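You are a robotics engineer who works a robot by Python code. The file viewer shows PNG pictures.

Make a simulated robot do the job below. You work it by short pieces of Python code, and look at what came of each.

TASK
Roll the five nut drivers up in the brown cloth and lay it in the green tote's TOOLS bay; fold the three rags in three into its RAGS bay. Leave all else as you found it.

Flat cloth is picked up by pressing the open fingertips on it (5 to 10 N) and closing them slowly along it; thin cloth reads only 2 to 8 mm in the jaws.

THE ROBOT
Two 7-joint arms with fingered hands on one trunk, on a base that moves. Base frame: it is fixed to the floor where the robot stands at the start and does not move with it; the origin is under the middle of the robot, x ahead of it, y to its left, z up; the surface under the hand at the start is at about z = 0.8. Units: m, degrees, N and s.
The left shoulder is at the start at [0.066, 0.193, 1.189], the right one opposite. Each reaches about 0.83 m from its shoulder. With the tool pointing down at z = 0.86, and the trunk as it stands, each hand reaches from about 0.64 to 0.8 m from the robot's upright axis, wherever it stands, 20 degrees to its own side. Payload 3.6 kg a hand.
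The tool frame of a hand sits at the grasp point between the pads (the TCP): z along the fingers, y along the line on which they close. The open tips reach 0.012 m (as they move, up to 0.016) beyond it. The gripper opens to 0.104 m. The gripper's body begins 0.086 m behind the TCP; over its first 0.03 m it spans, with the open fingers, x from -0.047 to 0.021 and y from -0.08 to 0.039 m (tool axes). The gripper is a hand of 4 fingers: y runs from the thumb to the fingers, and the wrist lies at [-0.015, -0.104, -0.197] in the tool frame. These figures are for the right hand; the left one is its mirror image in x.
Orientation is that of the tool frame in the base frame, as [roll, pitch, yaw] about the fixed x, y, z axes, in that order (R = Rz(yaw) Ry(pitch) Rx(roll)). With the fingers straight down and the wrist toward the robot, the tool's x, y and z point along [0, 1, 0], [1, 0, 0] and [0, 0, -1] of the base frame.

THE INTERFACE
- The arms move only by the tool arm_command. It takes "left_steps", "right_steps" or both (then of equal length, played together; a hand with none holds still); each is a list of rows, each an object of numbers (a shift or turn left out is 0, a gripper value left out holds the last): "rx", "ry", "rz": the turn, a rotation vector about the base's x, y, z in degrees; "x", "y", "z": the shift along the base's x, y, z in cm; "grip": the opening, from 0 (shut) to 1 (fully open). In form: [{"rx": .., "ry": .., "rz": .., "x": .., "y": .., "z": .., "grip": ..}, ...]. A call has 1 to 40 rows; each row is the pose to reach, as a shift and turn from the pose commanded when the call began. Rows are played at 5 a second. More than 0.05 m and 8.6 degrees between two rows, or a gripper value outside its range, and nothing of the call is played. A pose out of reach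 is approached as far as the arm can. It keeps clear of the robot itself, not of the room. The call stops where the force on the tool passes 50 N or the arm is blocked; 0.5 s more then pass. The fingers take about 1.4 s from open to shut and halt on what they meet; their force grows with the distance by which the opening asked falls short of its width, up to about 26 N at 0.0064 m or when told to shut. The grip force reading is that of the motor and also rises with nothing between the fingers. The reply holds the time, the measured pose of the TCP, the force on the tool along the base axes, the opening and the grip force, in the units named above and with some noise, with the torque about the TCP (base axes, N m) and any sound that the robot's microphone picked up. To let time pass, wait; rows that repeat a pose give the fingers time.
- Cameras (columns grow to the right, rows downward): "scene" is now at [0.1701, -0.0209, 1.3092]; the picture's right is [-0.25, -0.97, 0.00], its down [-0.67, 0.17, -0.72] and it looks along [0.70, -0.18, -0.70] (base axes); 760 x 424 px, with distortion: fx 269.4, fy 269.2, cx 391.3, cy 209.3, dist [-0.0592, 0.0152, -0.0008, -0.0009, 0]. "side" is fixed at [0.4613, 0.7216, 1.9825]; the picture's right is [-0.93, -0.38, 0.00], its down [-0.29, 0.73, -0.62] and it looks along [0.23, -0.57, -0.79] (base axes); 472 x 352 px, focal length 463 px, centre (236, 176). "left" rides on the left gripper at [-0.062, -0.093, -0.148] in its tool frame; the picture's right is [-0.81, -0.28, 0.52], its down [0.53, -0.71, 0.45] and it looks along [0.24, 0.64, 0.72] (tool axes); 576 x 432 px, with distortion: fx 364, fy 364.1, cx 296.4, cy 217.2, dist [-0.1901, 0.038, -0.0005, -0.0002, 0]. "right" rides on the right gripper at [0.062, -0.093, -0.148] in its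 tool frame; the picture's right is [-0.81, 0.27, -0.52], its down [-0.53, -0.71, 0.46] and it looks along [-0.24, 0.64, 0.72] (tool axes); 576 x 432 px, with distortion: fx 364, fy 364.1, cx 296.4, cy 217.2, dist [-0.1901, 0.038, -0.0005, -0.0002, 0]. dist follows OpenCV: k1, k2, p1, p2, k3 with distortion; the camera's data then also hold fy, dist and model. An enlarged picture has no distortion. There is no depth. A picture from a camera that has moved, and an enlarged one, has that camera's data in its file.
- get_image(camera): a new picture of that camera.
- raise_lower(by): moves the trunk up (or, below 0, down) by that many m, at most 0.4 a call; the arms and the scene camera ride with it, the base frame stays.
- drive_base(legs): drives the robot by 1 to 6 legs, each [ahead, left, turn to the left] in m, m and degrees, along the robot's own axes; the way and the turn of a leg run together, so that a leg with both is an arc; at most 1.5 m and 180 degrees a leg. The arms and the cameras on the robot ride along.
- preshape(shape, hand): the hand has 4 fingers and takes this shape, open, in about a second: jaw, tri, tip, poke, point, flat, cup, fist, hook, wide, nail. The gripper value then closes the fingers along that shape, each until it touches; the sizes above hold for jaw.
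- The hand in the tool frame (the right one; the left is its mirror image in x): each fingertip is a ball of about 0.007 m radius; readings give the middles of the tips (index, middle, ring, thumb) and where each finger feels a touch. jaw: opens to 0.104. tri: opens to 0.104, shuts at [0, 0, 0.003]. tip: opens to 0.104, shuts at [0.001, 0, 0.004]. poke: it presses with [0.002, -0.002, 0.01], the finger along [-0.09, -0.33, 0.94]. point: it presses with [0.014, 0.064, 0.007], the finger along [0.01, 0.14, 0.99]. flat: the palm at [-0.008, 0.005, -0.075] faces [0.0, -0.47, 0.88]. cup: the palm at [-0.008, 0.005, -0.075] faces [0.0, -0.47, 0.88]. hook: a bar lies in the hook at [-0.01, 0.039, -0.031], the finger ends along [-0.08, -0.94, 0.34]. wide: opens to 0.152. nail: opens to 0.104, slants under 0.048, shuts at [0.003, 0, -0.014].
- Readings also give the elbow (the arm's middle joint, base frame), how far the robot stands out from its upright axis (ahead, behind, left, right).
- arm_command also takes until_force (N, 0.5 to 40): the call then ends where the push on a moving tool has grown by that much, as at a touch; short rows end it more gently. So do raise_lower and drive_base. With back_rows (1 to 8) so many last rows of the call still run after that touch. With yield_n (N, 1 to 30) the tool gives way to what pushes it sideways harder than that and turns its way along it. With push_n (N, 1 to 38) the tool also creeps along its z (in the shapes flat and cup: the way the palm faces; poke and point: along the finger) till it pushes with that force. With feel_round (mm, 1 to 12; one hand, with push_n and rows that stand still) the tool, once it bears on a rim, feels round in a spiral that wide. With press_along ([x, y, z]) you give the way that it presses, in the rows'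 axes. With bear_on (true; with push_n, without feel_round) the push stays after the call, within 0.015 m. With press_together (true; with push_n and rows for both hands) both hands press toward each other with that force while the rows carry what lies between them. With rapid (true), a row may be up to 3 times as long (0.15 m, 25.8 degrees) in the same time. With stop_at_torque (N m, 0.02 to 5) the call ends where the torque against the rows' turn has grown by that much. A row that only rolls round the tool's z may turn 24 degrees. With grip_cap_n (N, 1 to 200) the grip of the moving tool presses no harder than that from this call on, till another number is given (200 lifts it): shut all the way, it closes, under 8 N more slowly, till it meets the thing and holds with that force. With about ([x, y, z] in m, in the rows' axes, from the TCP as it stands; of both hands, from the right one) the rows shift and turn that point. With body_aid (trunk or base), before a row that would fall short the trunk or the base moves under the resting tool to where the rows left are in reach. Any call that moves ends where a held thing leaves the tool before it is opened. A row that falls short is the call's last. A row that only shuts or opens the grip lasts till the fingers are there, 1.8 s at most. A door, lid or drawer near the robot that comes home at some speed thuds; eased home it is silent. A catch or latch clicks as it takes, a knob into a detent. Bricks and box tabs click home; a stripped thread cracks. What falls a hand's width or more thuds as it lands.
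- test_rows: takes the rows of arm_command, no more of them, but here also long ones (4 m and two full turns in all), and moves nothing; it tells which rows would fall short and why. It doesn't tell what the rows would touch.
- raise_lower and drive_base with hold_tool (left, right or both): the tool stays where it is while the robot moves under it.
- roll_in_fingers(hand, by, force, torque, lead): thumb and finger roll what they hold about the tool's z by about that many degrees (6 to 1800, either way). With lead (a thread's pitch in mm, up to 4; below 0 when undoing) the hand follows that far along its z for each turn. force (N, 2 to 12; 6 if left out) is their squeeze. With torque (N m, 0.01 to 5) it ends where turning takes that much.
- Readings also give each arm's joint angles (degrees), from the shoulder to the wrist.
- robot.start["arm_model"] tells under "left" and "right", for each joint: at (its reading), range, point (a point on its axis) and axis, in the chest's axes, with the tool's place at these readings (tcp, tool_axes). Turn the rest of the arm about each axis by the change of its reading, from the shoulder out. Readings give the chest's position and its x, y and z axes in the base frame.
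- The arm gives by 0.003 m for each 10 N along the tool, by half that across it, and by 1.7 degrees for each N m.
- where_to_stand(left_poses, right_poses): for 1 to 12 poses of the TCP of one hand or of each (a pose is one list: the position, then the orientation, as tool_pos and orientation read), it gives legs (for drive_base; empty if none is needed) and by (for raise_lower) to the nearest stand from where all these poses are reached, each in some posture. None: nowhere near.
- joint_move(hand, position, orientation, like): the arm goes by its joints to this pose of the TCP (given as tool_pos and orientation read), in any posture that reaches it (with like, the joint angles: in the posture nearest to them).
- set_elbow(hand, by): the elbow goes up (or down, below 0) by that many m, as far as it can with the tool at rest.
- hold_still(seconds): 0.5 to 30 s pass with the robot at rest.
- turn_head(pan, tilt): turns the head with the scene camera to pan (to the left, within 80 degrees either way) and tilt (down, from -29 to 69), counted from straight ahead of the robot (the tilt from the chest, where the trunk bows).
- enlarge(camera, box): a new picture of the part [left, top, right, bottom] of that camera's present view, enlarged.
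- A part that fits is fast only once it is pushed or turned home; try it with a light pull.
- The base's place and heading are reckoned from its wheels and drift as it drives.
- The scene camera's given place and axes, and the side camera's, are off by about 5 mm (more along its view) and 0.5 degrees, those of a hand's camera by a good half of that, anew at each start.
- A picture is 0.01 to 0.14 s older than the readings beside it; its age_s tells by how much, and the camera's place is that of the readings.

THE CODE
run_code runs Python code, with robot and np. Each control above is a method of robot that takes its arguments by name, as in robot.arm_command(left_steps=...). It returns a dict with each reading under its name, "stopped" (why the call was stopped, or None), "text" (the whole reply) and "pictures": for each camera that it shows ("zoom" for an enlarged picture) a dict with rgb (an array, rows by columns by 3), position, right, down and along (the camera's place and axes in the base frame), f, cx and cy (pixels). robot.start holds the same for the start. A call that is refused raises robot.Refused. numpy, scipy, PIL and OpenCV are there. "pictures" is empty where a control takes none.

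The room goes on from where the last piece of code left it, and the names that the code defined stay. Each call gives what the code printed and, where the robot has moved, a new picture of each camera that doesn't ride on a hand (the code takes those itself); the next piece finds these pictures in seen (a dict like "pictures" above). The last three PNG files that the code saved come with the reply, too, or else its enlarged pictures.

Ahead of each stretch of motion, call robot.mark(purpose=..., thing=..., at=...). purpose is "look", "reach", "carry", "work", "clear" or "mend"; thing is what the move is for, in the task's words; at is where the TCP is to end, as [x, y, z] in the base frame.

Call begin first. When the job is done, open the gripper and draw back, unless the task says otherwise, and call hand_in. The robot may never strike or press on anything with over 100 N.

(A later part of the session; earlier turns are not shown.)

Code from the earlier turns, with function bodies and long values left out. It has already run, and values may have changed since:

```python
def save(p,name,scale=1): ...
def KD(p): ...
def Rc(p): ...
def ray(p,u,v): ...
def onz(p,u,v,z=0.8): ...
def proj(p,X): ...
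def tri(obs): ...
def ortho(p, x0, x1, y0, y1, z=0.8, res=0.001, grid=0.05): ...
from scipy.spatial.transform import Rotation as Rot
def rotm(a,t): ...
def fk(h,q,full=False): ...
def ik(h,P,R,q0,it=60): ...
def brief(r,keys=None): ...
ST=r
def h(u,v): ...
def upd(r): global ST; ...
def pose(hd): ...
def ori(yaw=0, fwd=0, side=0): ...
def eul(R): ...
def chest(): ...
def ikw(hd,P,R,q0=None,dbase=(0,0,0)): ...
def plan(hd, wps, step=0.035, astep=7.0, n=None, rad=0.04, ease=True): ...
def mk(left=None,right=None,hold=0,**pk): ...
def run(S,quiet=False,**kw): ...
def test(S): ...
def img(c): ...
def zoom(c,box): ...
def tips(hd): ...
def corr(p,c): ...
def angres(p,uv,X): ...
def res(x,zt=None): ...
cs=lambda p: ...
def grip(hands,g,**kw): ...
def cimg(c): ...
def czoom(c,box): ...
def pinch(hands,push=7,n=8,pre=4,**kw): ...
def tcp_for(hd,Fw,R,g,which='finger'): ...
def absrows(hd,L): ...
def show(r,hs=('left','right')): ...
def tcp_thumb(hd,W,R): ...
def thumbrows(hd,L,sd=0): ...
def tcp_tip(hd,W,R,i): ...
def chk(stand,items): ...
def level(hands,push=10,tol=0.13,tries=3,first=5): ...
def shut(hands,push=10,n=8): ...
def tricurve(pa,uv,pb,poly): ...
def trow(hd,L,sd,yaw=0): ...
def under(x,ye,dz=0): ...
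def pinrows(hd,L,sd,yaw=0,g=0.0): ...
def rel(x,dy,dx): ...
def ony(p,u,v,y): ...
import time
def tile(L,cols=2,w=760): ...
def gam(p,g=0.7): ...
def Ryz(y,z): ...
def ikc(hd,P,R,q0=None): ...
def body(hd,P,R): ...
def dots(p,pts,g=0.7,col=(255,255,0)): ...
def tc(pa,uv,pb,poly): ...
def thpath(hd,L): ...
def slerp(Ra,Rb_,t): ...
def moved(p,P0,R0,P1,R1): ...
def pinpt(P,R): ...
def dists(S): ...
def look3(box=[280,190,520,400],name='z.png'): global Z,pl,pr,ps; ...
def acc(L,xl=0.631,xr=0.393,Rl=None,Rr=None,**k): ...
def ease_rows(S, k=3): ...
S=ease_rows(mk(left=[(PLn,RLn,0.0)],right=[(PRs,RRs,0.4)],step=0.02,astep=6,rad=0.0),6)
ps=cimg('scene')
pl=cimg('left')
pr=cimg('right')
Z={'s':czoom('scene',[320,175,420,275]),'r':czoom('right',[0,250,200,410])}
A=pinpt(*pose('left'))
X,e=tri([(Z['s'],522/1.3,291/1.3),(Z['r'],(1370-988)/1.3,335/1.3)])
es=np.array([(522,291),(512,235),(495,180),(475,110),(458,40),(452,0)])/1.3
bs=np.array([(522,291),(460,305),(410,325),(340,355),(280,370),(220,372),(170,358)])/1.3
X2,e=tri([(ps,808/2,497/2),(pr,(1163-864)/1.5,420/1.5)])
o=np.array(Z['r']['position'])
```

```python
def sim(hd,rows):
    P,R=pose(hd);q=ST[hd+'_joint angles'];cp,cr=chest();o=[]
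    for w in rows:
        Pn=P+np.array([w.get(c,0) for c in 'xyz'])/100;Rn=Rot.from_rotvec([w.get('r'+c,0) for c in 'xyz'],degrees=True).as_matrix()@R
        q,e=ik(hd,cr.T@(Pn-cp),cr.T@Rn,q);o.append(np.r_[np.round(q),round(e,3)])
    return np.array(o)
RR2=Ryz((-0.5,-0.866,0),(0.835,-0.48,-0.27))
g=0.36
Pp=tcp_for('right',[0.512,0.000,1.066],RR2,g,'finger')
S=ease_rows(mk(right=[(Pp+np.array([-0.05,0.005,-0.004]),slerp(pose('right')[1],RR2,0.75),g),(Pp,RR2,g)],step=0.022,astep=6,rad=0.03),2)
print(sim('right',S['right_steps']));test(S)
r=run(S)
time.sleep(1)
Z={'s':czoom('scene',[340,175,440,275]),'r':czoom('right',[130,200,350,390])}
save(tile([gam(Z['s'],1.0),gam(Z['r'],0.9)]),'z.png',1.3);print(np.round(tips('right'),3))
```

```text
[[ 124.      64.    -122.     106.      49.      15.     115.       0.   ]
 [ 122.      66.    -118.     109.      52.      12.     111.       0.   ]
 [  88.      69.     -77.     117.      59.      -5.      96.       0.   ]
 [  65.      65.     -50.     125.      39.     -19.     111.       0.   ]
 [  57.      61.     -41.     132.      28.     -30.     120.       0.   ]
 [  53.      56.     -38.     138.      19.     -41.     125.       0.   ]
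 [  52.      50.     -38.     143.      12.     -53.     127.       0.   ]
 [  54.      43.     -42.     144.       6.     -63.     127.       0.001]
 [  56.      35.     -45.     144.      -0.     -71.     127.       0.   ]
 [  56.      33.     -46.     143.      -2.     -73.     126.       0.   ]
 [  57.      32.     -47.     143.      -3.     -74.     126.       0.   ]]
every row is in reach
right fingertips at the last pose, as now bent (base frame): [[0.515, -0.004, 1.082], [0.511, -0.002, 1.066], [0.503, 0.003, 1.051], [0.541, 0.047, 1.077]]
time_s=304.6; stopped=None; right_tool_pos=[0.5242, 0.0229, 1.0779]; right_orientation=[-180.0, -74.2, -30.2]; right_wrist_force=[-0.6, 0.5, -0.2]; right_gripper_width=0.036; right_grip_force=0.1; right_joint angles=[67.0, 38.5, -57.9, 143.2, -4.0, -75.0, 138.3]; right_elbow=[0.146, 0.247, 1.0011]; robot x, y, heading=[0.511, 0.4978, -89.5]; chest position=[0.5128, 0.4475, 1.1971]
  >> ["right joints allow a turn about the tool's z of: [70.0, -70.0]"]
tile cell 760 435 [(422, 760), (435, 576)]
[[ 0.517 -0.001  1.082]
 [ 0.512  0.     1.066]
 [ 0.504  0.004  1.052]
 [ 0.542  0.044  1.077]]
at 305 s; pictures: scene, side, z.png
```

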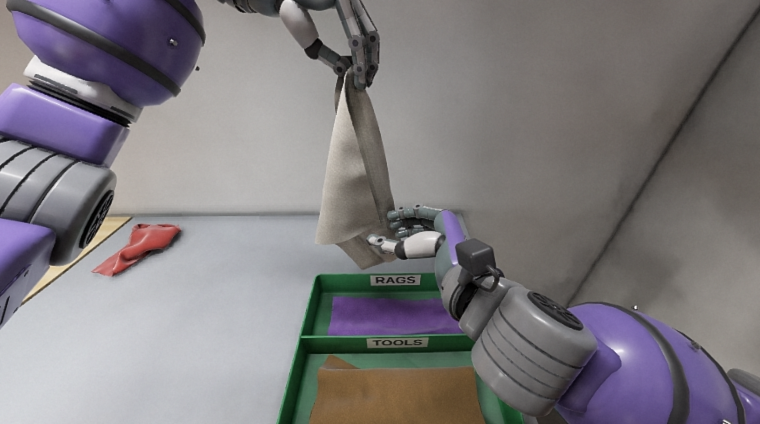

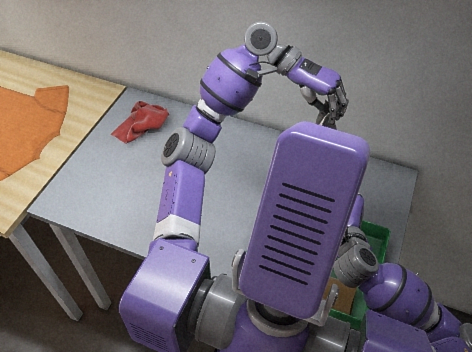

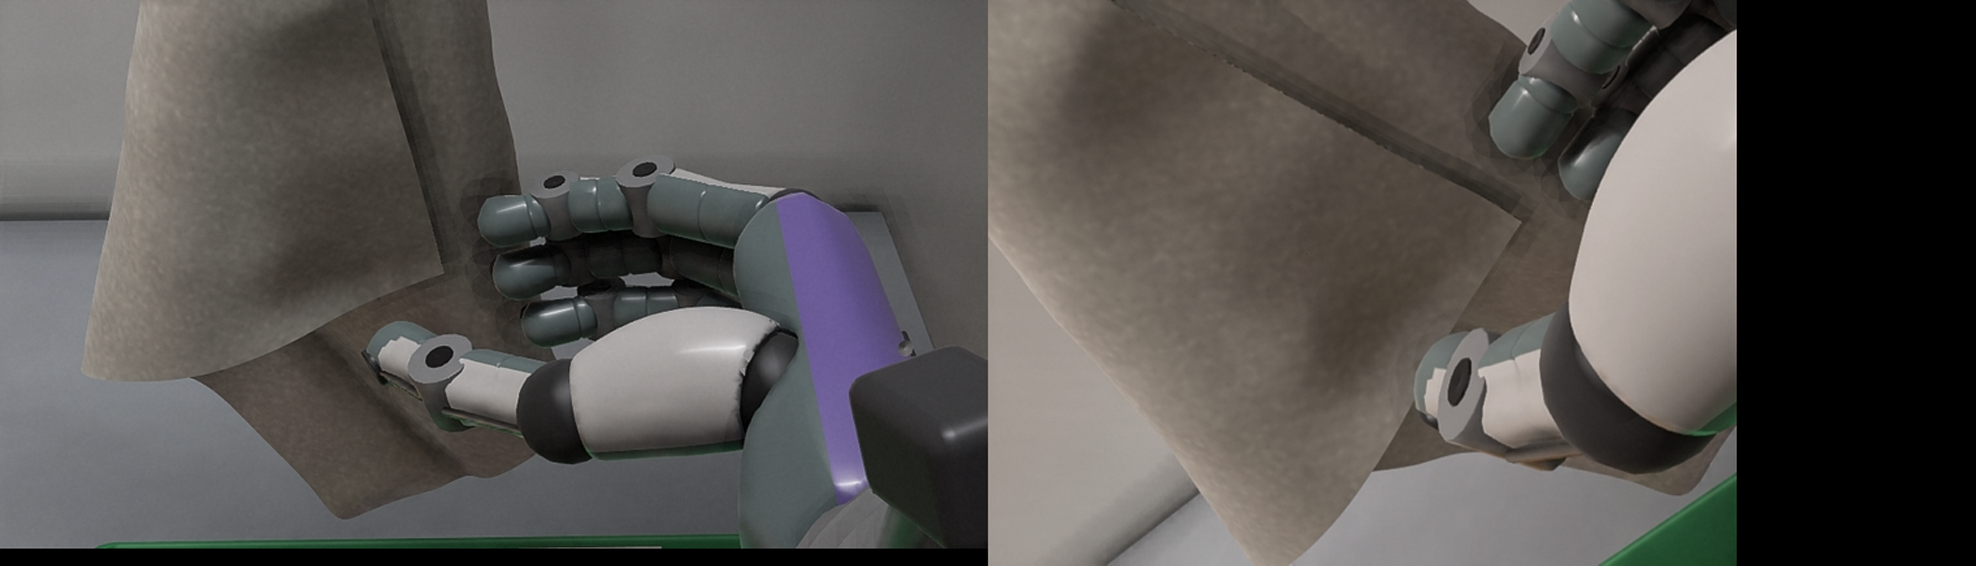

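```python
X,e=tri([(Z['s'],443/1.3,273/1.3),(Z['r'],(1522-988)/1.3,221/1.3)]);print('R',np.round(X,4),e)
es=np.array([(443,273),(432,215),(415,160),(395,95),(378,30),(372,0)])/1.3
for uv in ((1470,192),(1400,155),(1300,100)):
    print('edge',uv,tc(Z['r'],((uv[0]-988)/1.3,uv[1]/1.3),Z['s'],es))
bs=np.array([(443,273),(380,295),(320,328),(260,360),(200,378),(130,381),(85,370)])/1.3
for uv in ((1495,260),(1455,325),(1375,470)):
    print('bottom',uv,tc(Z['r'],((uv[0]-988)/1.3,uv[1]/1.3),Z['s'],bs))
T=tips('right');print(proj(Z['s'],T)*1.3,proj(Z['r'],T)*1.3+[988,0])
```

```text
R [ 0.5326 -0.005   1.0619] [0.0013, 0.0013]
edge (1470, 192) (array([0.5327, 0.0028, 1.0787]), 0.0)
edge (1400, 155) (array([0.5347, 0.0068, 1.0969]), 0.0001)
edge (1300, 100) (array([0.5393, 0.0064, 1.1182]), 0.0001)
bottom (1495, 260) (array([ 0.547 , -0.0101,  1.0529]), 0.0)
bottom (1455, 325) (array([0.5598, 0.0007, 1.0531]), 0.0001)
bottom (1375, 470) (array([0.5918, 0.0145, 1.0449]), 0.0)
[[498.3955 227.7972]
 [515.2816 276.7747]
 [545.4381 325.4632]
 [396.1328 358.9056]] [[1516.3727  122.6419]
 [1585.0269  159.9149]
 [1663.274   187.48  ]
 [1455.9777  378.049 ]]
at 305 s; pictures: none, as the robot has not moved
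```

```python
def fpath(hd,L): return absrows(hd,[(tcp_for(hd,W,R,g,'finger'),R,g) for W,R,g in L])
r=run({'right_steps':fpath('right',[([0.519,-0.006,1.064],RR2,0.34),([0.529,-0.009,1.063],RR2,0.32),([0.540,-0.009,1.063],RR2,0.30),([0.551,-0.007,1.063],RR2,0.27)])},quiet=True);show(r,['right'])
Z={'s':czoom('scene',[330,175,430,275]),'r':czoom('right',[150,200,370,390])}
save(tile([gam(Z['s'],1.0),gam(Z['r'],0.9)]),'z.png',1.3);print(np.round(tips('right'),3))
```

```text
right F [-0.4, 0.7, 0.1] T [-0.03, 0.02, 0.04] touch None w 0.0293 gf 0.2 ori [180.0, -74.2, -29.7] pos [0.5605, 0.0114, 1.0744]
tile cell 760 435 [(422, 760), (435, 576)]
[[ 0.555 -0.01   1.079]
 [ 0.55  -0.007  1.062]
 [ 0.543 -0.003  1.048]
 [ 0.573  0.027  1.074]]
at 307 s; pictures: scene, side, z.png
```

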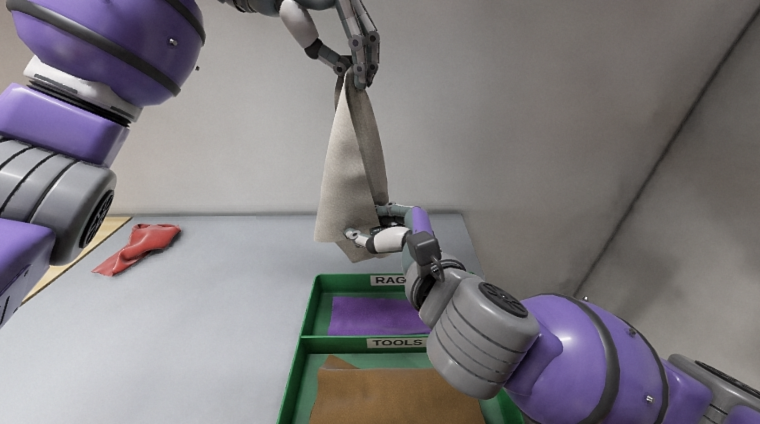

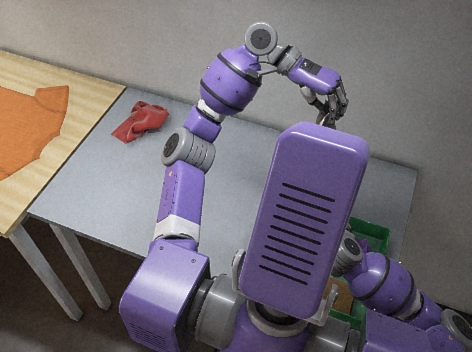

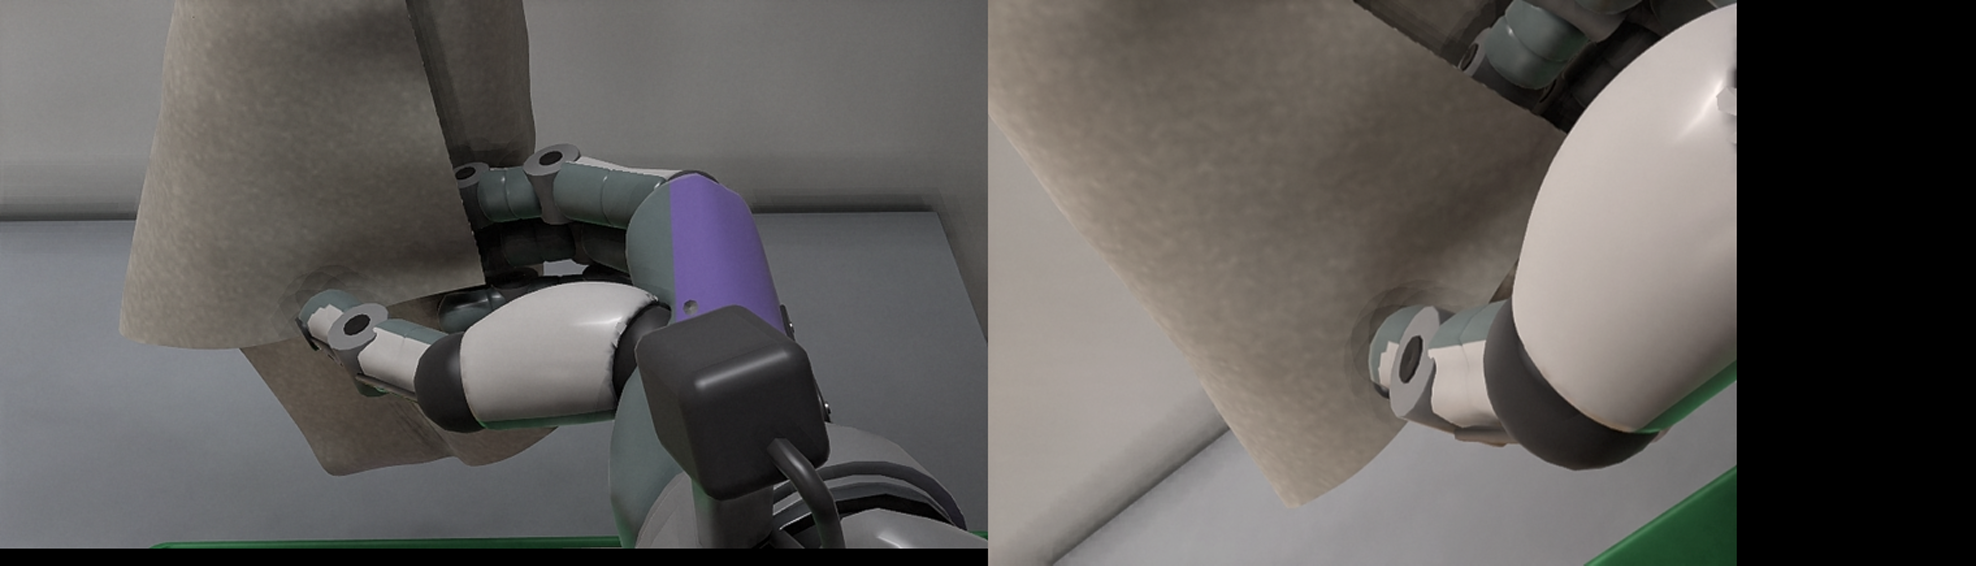

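```python
W_=[0.551,-0.006,1.063]
r=run({'right_steps':fpath('right',[(W_,RR2,g) for g in (0.18,0.09,0.02,0,0,0)])},quiet=True,grip_cap_n=200);show(r,['right'])
Z={'s':czoom('scene',[330,175,430,275]),'r':czoom('right',[150,200,370,390])}
save(tile([gam(Z['s'],1.0),gam(Z['r'],0.9)]),'z.png',1.3);print(np.round(tips('right'),3))
print(np.linalg.norm(pinpt(*pose('left'))-pinpt(*pose('right'))))
RLa=pose('left')[1];RRa=pose('right')[1];RLb=ori(0,16,-4);RRb=ori(0,16,4)
S=ease_rows(mk(left=[([0.582,-0.03,1.235],slerp(RLa,RLb,0.33),0.0),([0.598,-0.028,1.195],slerp(RLa,RLb,0.67),0.0),([0.60,-0.025,1.15],RLb,0.0)],
     right=[([0.495,-0.015,1.09],slerp(RRa,RRb,0.33),0.0),([0.44,-0.025,1.118],slerp(RRa,RRb,0.67),0.0),([0.41,-0.025,1.15],RRb,0.0)],step=0.02,astep=5.5,rad=0.03),3)
print(dists(S));print(sim('right',S['right_steps'])[::3]);print(sim('left',S['left_steps'])[::3]);test(S)
```

```text
right F [-0.4, 0.4, 0.1] T [-0.02, 0.01, 0.07] touch None w 0.0 gf 25.5 ori [180.0, -74.2, -29.7] pos [0.5535, 0.0011, 1.0745]
tile cell 760 435 [(422, 760), (435, 576)]
[[ 0.556 -0.004  1.078]
 [ 0.553 -0.002  1.062]
 [ 0.547  0.005  1.048]
 [ 0.558  0.005  1.072]]
0.18549252386180654
[0.188 0.187 0.184 0.178 0.174 0.171 0.169 0.168 0.167 0.165 0.166 0.168 0.171 0.174 0.176 0.177 0.179 0.183 0.187 0.189 0.19  0.19 ]
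[[ 69.  32. -59. 137.  -4. -74. 137.   0.]
 [ 74.  36. -59. 137.   3. -75. 132.   0.]
 [ 82.  42. -58. 137.  18. -77. 121.   0.]
 [ 91.  46. -57. 135.  30. -79. 109.   0.]
 [ 99.  48. -58. 132.  41. -82.  96.   0.]
 [106.  47. -59. 129.  48. -88.  84.   0.]
 [113.  45. -62. 126.  52. -94.  73.   0.]
 [115.  44. -62. 125.  53. -96.  71.   0.]]
[[115.  25. -39.  67. 116. -93. -40.   0.]
 [112.  30. -40.  77. 113. -86. -31.   0.]
 [110.  38. -41.  91. 104. -77. -14.   0.]
 [109.  44. -45. 103.  92. -71.   6.   0.]
 [110.  48. -49. 113.  77. -72.  29.   0.]
 [111.  46. -54. 121.  63. -81.  50.   0.]
 [113.  42. -60. 124.  53. -94.  67.   0.]
 [114.  40. -61. 124.  51. -98.  71.   0.]]
every row is in reach
left fingertips at the last pose, as now bent (base frame): [[0.594, -0.032, 1.148], [0.612, -0.036, 1.146], [0.629, -0.027, 1.148], [0.605, -0.028, 1.153]]
right fingertips at the last pose, as now bent (base frame): [[0.416, -0.03, 1.148], [0.397, -0.027, 1.147], [0.382, -0.026, 1.148], [0.409, -0.022, 1.146]]
at 310 s; pictures: scene, side, z.png
```

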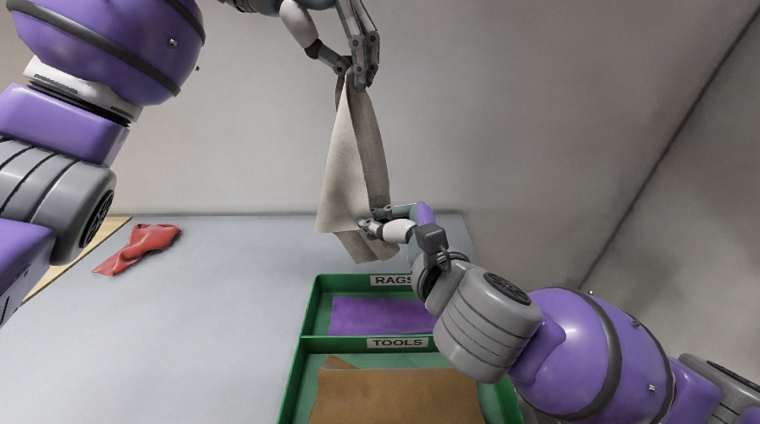

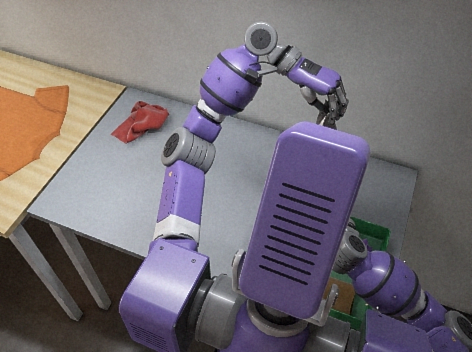

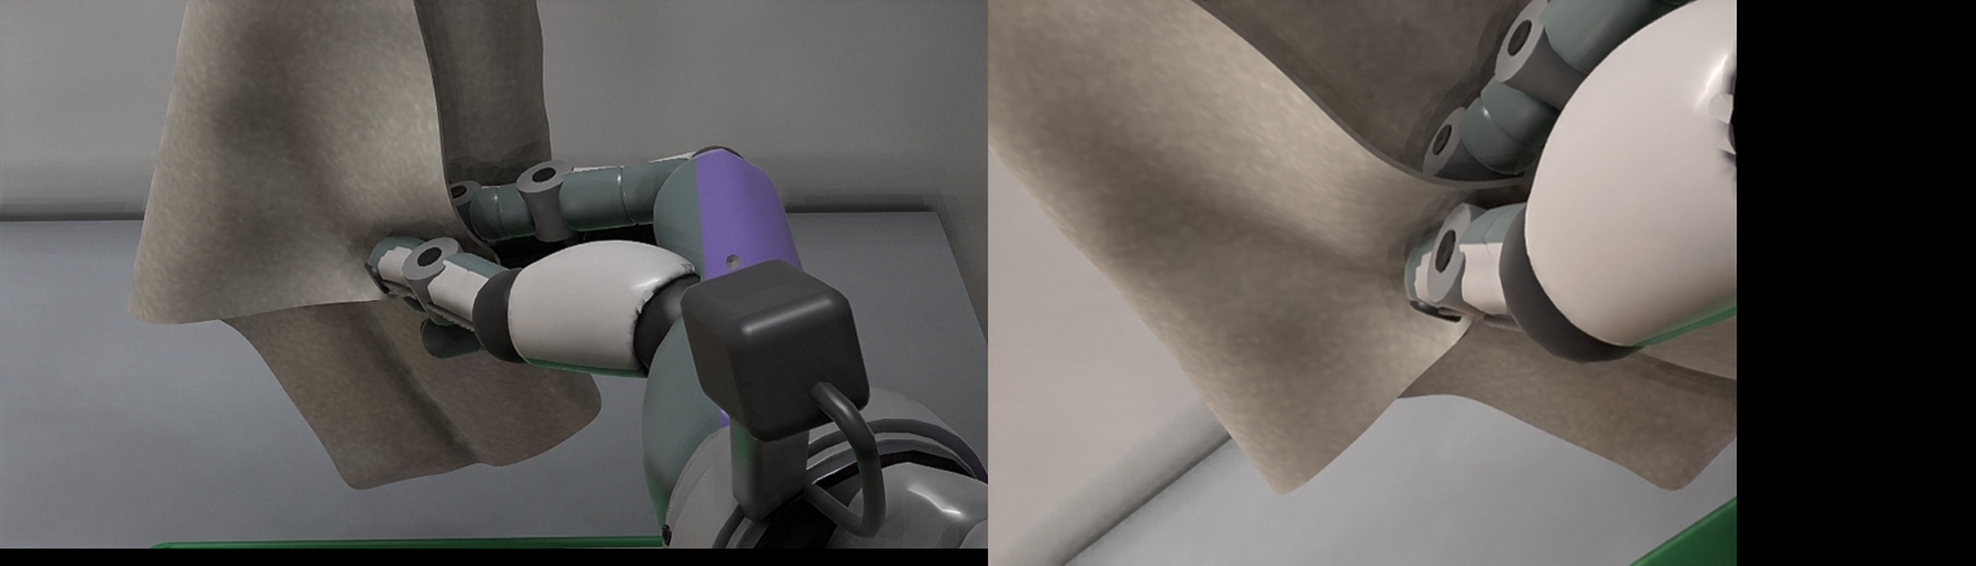

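```python
robot.mark(purpose='work',thing='white rag, spread it by two corners',at=[0.60,-0.025,1.15])
r=run(S,quiet=True);show(r)
time.sleep(1.5)
look3([270,130,530,370])
```

```text
left F [-0.7, -0.4, 0.0] T [0.04, -0.08, 0.03] touch None w 0.0 gf 26.5 ori [164.3, 3.8, -1.4] pos [0.6005, -0.0249, 1.15]
right F [0.0, 0.4, -0.2] T [-0.09, -0.03, 0.01] touch None w 0.0 gf 25.5 ori [163.8, -4.3, 1.0] pos [0.4102, -0.0255, 1.1504]
tile cell 576 432 [(432, 576), (432, 576)]
at 317 s; pictures: scene, side, z.png, lr.png
```

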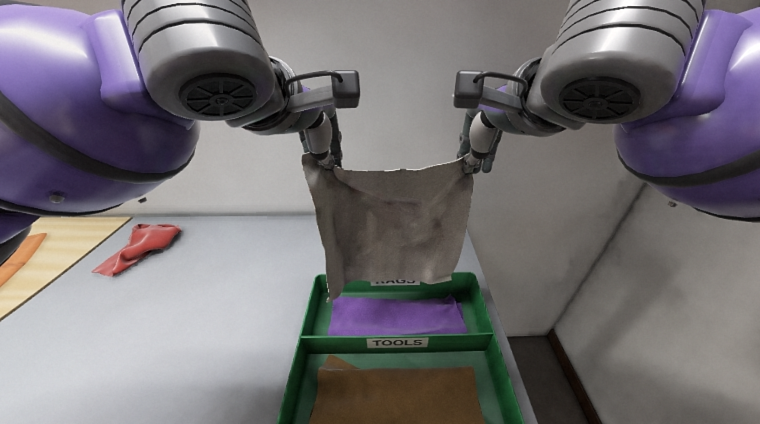

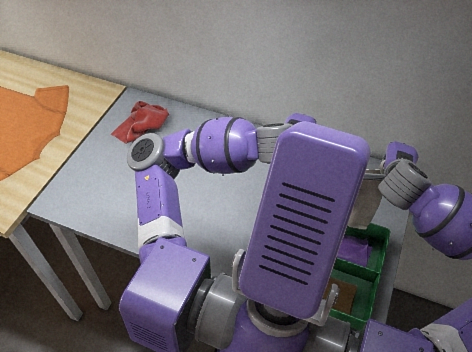

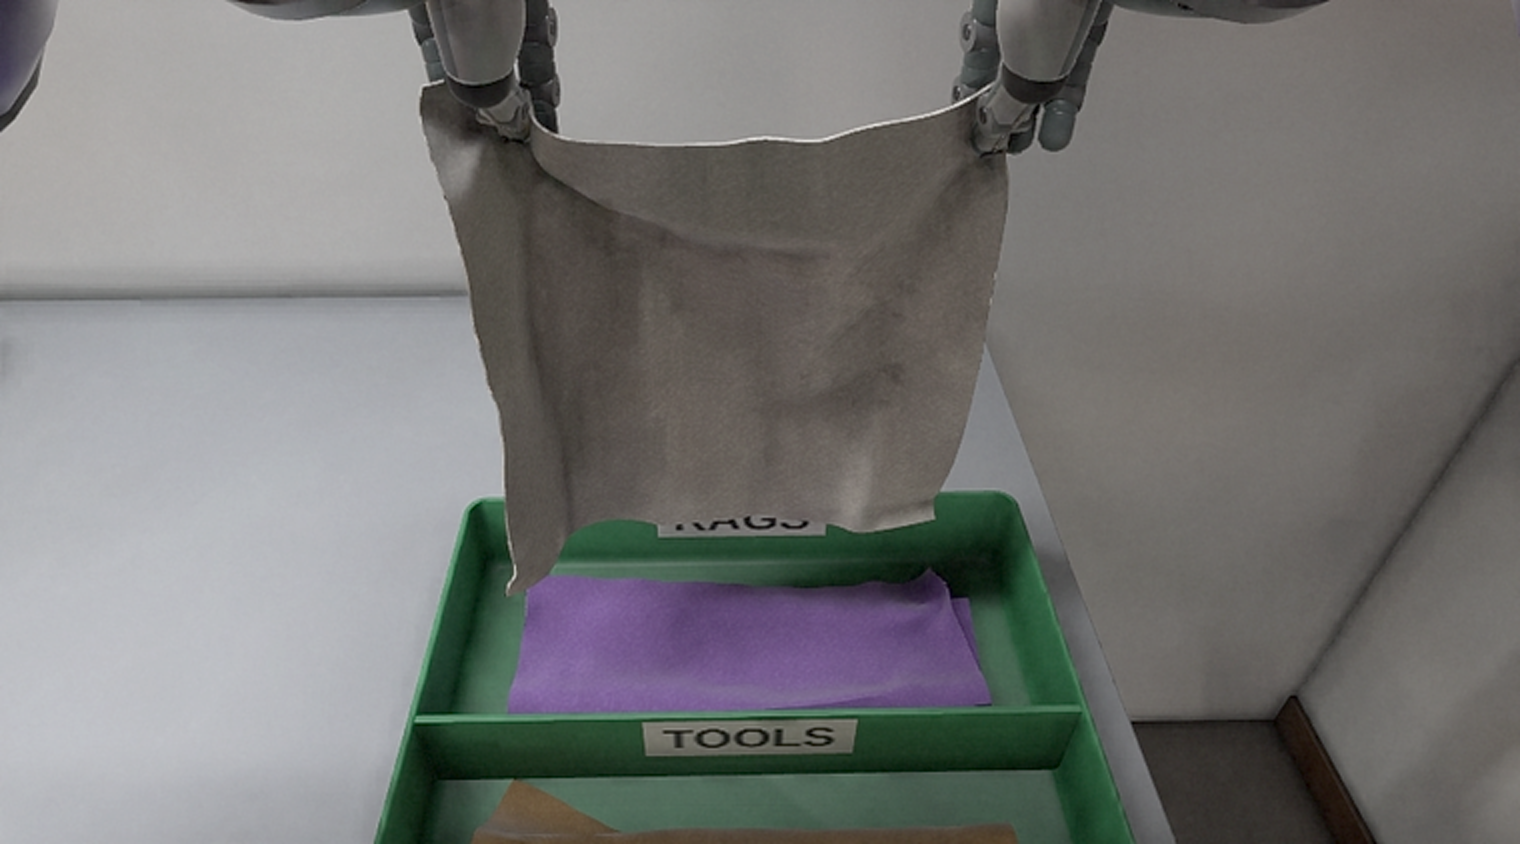

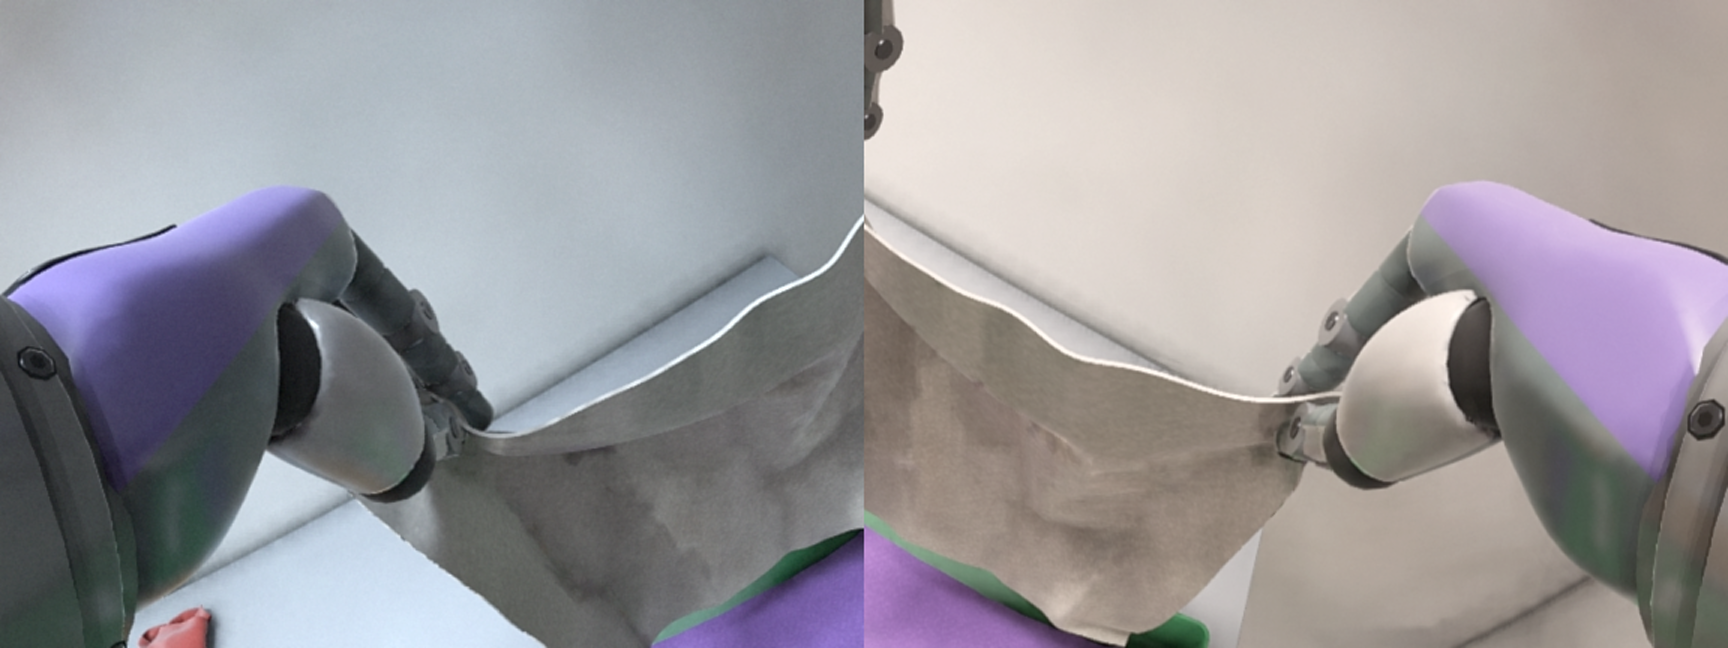

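```python
X,e=tri([(Z['s'],934/2,519/2),(pr,(1127-864)/1.5,644/1.5)]);print('BR',np.round(X,3),e)
bs=np.array([(505,597),(545,578),(570,533),(610,520),(700,519),(800,520),(850,531),(934,519)])/2
for uv in ((870,520),(950,560),(1000,580),(1050,622)):print(tc(pr,((uv[0]-864)/1.5,uv[1]/1.5),Z['s'],bs))
for uv in ((660,635),(780,560),(860,528)):print(tc(pl,(uv[0]/1.5,uv[1]/1.5),Z['s'],bs))
ts=np.array([(535,122),(570,141),(690,146),(760,138),(820,140),(900,121),(990,87)])/2
pts=[tc(pr,((uv[0]-864)/1.5,uv[1]/1.5),Z['s'],ts)[0] for uv in ((1330,395),(1250,400),(1150,372),(1070,355),(960,296),(870,232))];print(np.round(pts,3))
print([tc(pl,(uv[0]/1.5,uv[1]/1.5),Z['s'],ts)[0] for uv in ((470,428),(510,436),(600,398),(700,345))])
d=ray(Z['s'],505/2,597/2);o=np.array(Z['s']['position']);print('BL',[np.round(o+d*(z-o[2])/d[2],3) for z in (0.90,0.92,0.93)])
```

```text
BR [ 0.397 -0.032  0.901] [0.0013, 0.0013]
(array([ 0.5725, -0.0233,  0.9106]), 0.0001)
(array([ 0.5193, -0.029 ,  0.904 ]), 0.0)
(array([ 0.4868, -0.0362,  0.8948]), 0.0001)
(array([ 0.4463, -0.0239,  0.9006]), 0.0002)
(array([ 0.5948, -0.0261,  0.9013]), 0.0001)
(array([ 0.5045, -0.0365,  0.8946]), 0.0)
(array([ 0.4513, -0.0269,  0.8979]), 0.0001)
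[[ 0.413 -0.019  1.173]
 [ 0.436  0.002  1.176]
 [ 0.461 -0.001  1.165]
 [ 0.481  0.007  1.164]
 [ 0.512  0.009  1.165]
 [ 0.547  0.002  1.16 ]]
[array([ 0.5902, -0.0081,  1.1642]), array([0.5799, 0.0025, 1.1646]), array([0.5541, 0.0026, 1.1606]), array([0.5243, 0.0043, 1.161 ])]
BL [array([0.635, 0.019, 0.9  ]), array([0.629, 0.033, 0.92 ]), array([0.626, 0.04 , 0.93 ])]
at 317 s; pictures: none, as the robot has not moved
```

```python
robot.mark(purpose='work',thing='white rag, fold in three into the RAGS bay',at=[0.60,-0.02,0.84])
S=ease_rows(mk(left=[([0.599,-0.012,1.097],ori(-30,8,-4),0.0)],right=[([0.398,-0.008,1.097],ori(0,8,4),0.0)],step=0.012,astep=4.5,rad=0.0),2)
r=run(S,quiet=True);show(r)
time.sleep(1.5)
look3([280,170,520,390])
```

```text
left F [-0.8, 0.5, 0.0] T [-0.07, 0.05, 0.08] touch None w 0.0 gf 25.9 ori [171.5, 4.1, -30.5] pos [0.599, -0.0127, 1.0972]
right F [1.0, 0.7, 0.0] T [-0.1, -0.05, 0.03] touch None w 0.0 gf 26.5 ori [171.7, -4.0, 0.9] pos [0.3983, -0.0079, 1.0971]
tile cell 576 432 [(432, 576), (432, 576)]
at 320 s; pictures: scene, side, z.png, lr.png
```

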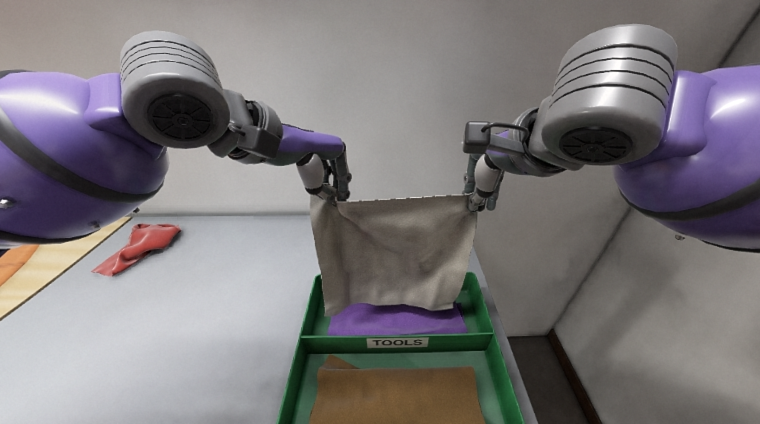

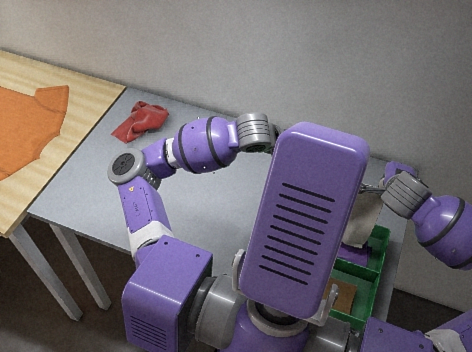

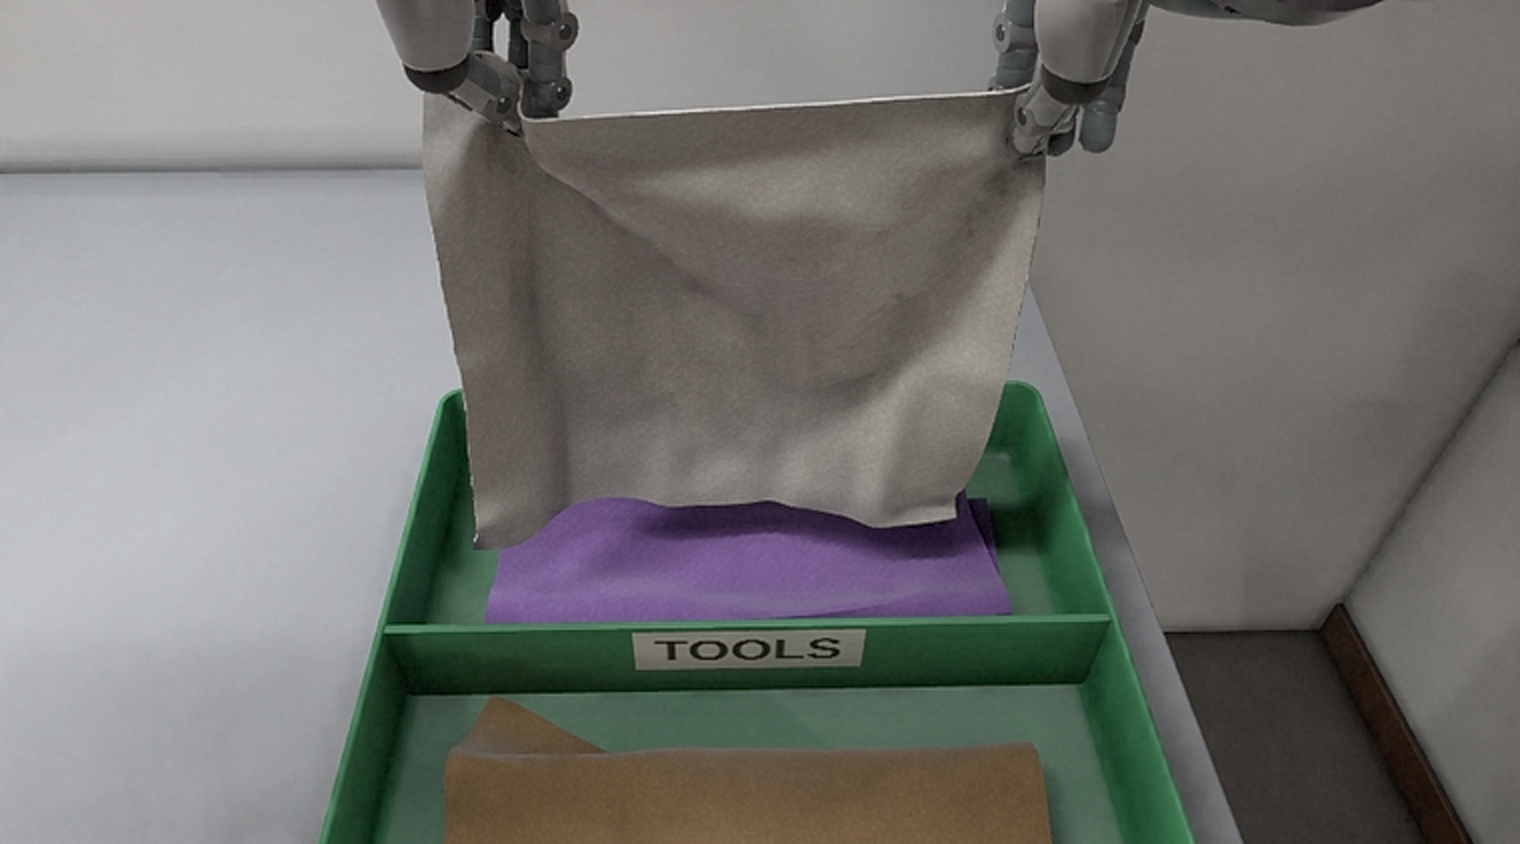

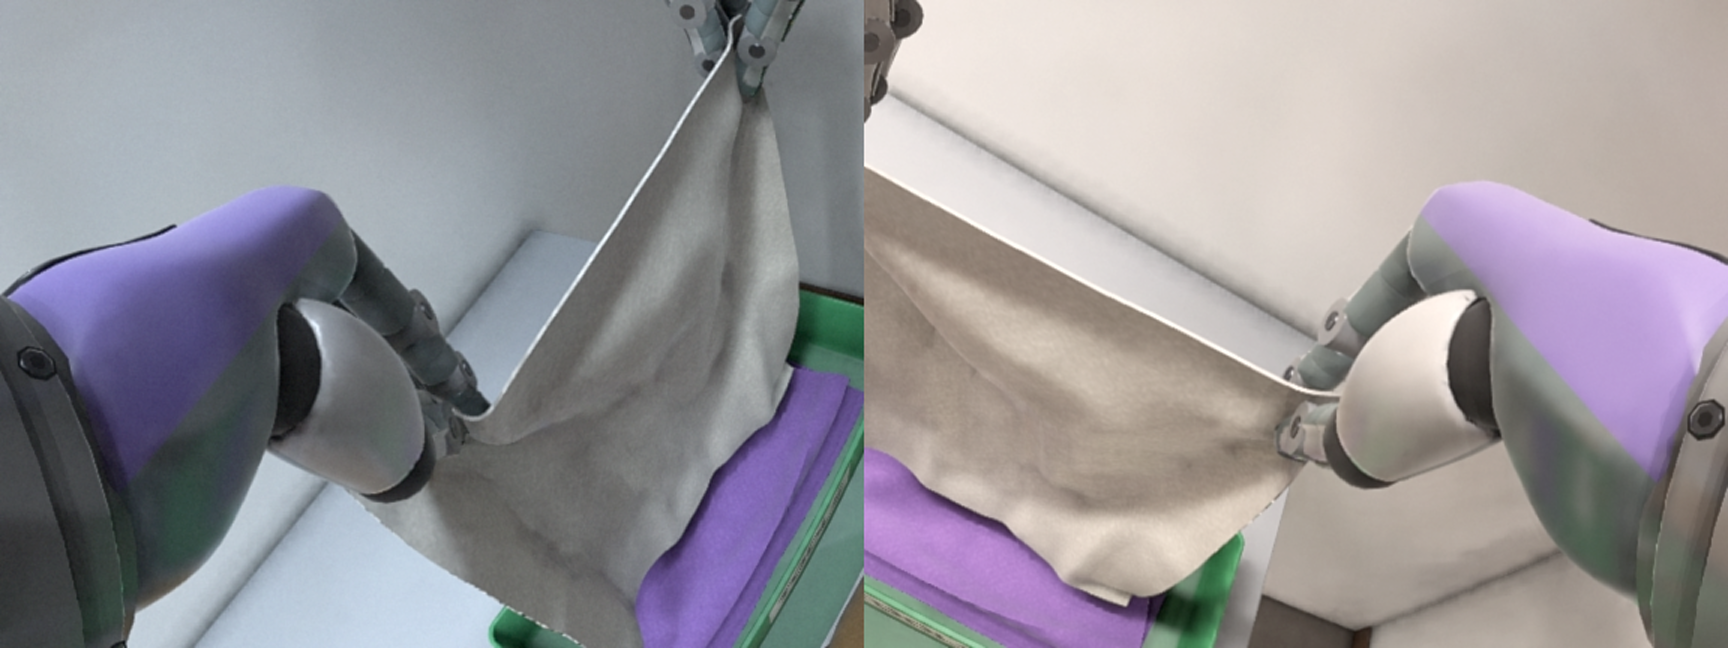

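```python
RLf=ori(-30,8,-4);RRf=ori(0,8,4)
S=acc([(0.060,1.082,0.004),(0.058,1.060,0.004),(0.030,1.050,0.004),(-0.038,0.986,0.004),(-0.036,0.976,0.004),(-0.022,0.961,0.004),(0.052,0.894,0.004)],xl=0.598,xr=0.398,step=0.0105,rad=0.010)
print(len(S['left_steps']));test(S)
r=run(S,quiet=True);show(r)
look3()
```

```text
35
every row is in reach
left fingertips at the last pose, as now bent (base frame): [[0.59, 0.05, 0.891], [0.603, 0.038, 0.888], [0.622, 0.038, 0.892], [0.6, 0.047, 0.896]]
right fingertips at the last pose, as now bent (base frame): [[0.405, 0.051, 0.89], [0.385, 0.055, 0.89], [0.37, 0.056, 0.892], [0.397, 0.057, 0.892]]
left F [-0.3, 0.4, 0.5] T [-0.03, 0.05, 0.04] touch None w 0.0 gf 26.0 ori [172.0, 3.9, -30.8] pos [0.5977, 0.0524, 0.8935]
right F [0.5, 0.5, -0.2] T [-0.1, -0.08, 0.04] touch None w 0.0 gf 25.5 ori [172.0, -4.1, 0.9] pos [0.3977, 0.0562, 0.8937]
tile cell 576 432 [(432, 576), (432, 576)]
at 327 s; pictures: scene, side, z.png, lr.png
```

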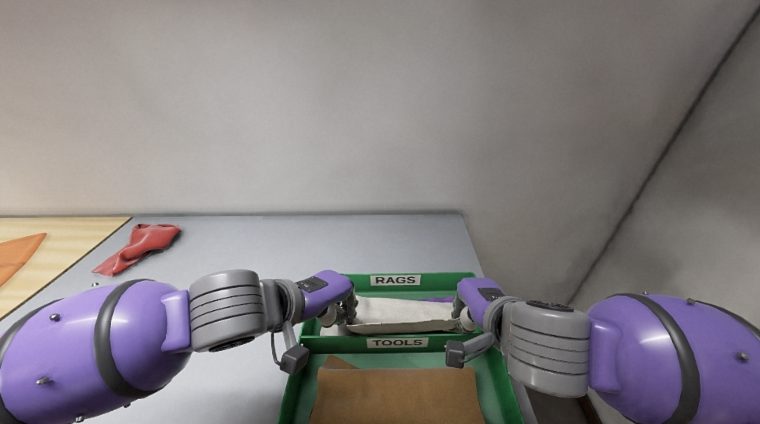

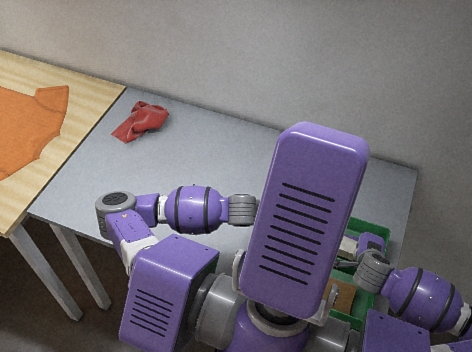

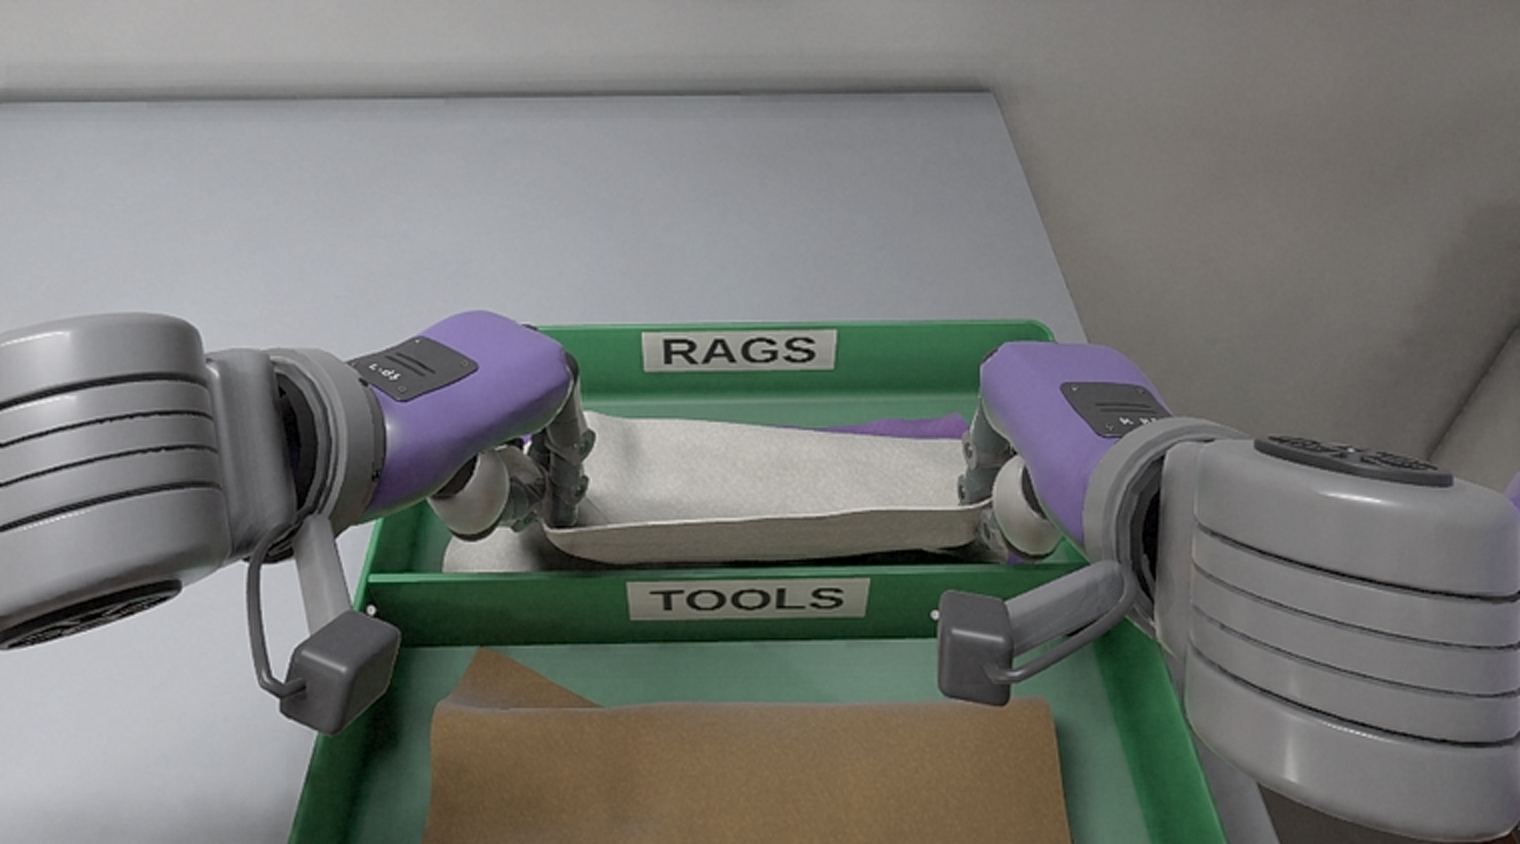

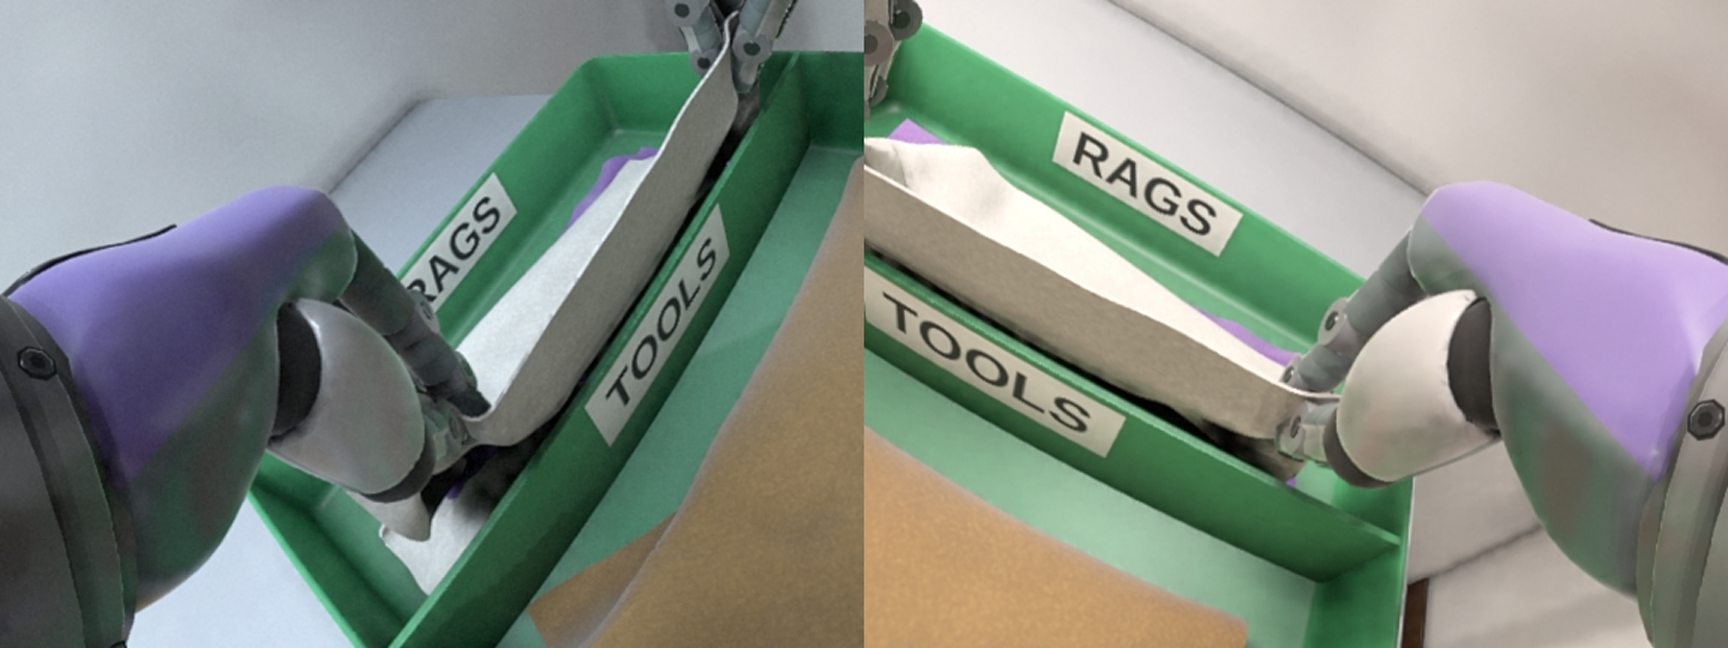

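```python
Zl=czoom('left',[220,260,400,420]);Zr=czoom('right',[0,50,150,170]);Zs=czoom('scene',[310,285,380,345]);Zr2=czoom('right',[170,200,320,345])
save(tile([gam(Zl,0.55),gam(Zr,1.3),gam(Zs,0.7),gam(Zr2,0.55)]),'z.png',1.3)
for uv in ((590,412),(700,421),(820,431),(950,439)):print('fold',uv,np.round(onz(Z['s'],uv[0]/2,uv[1]/2,0.828),3))
```

```text
tile cell 760 435 [(435, 576), (435, 576), (422, 760), (435, 576)]
fold (590, 412) [ 0.592 -0.049  0.828]
fold (700, 421) [ 0.53  -0.043  0.828]
fold (820, 431) [ 0.464 -0.037  0.828]
fold (950, 439) [ 0.393 -0.032  0.828]
at 327 s; pictures: z.png
```

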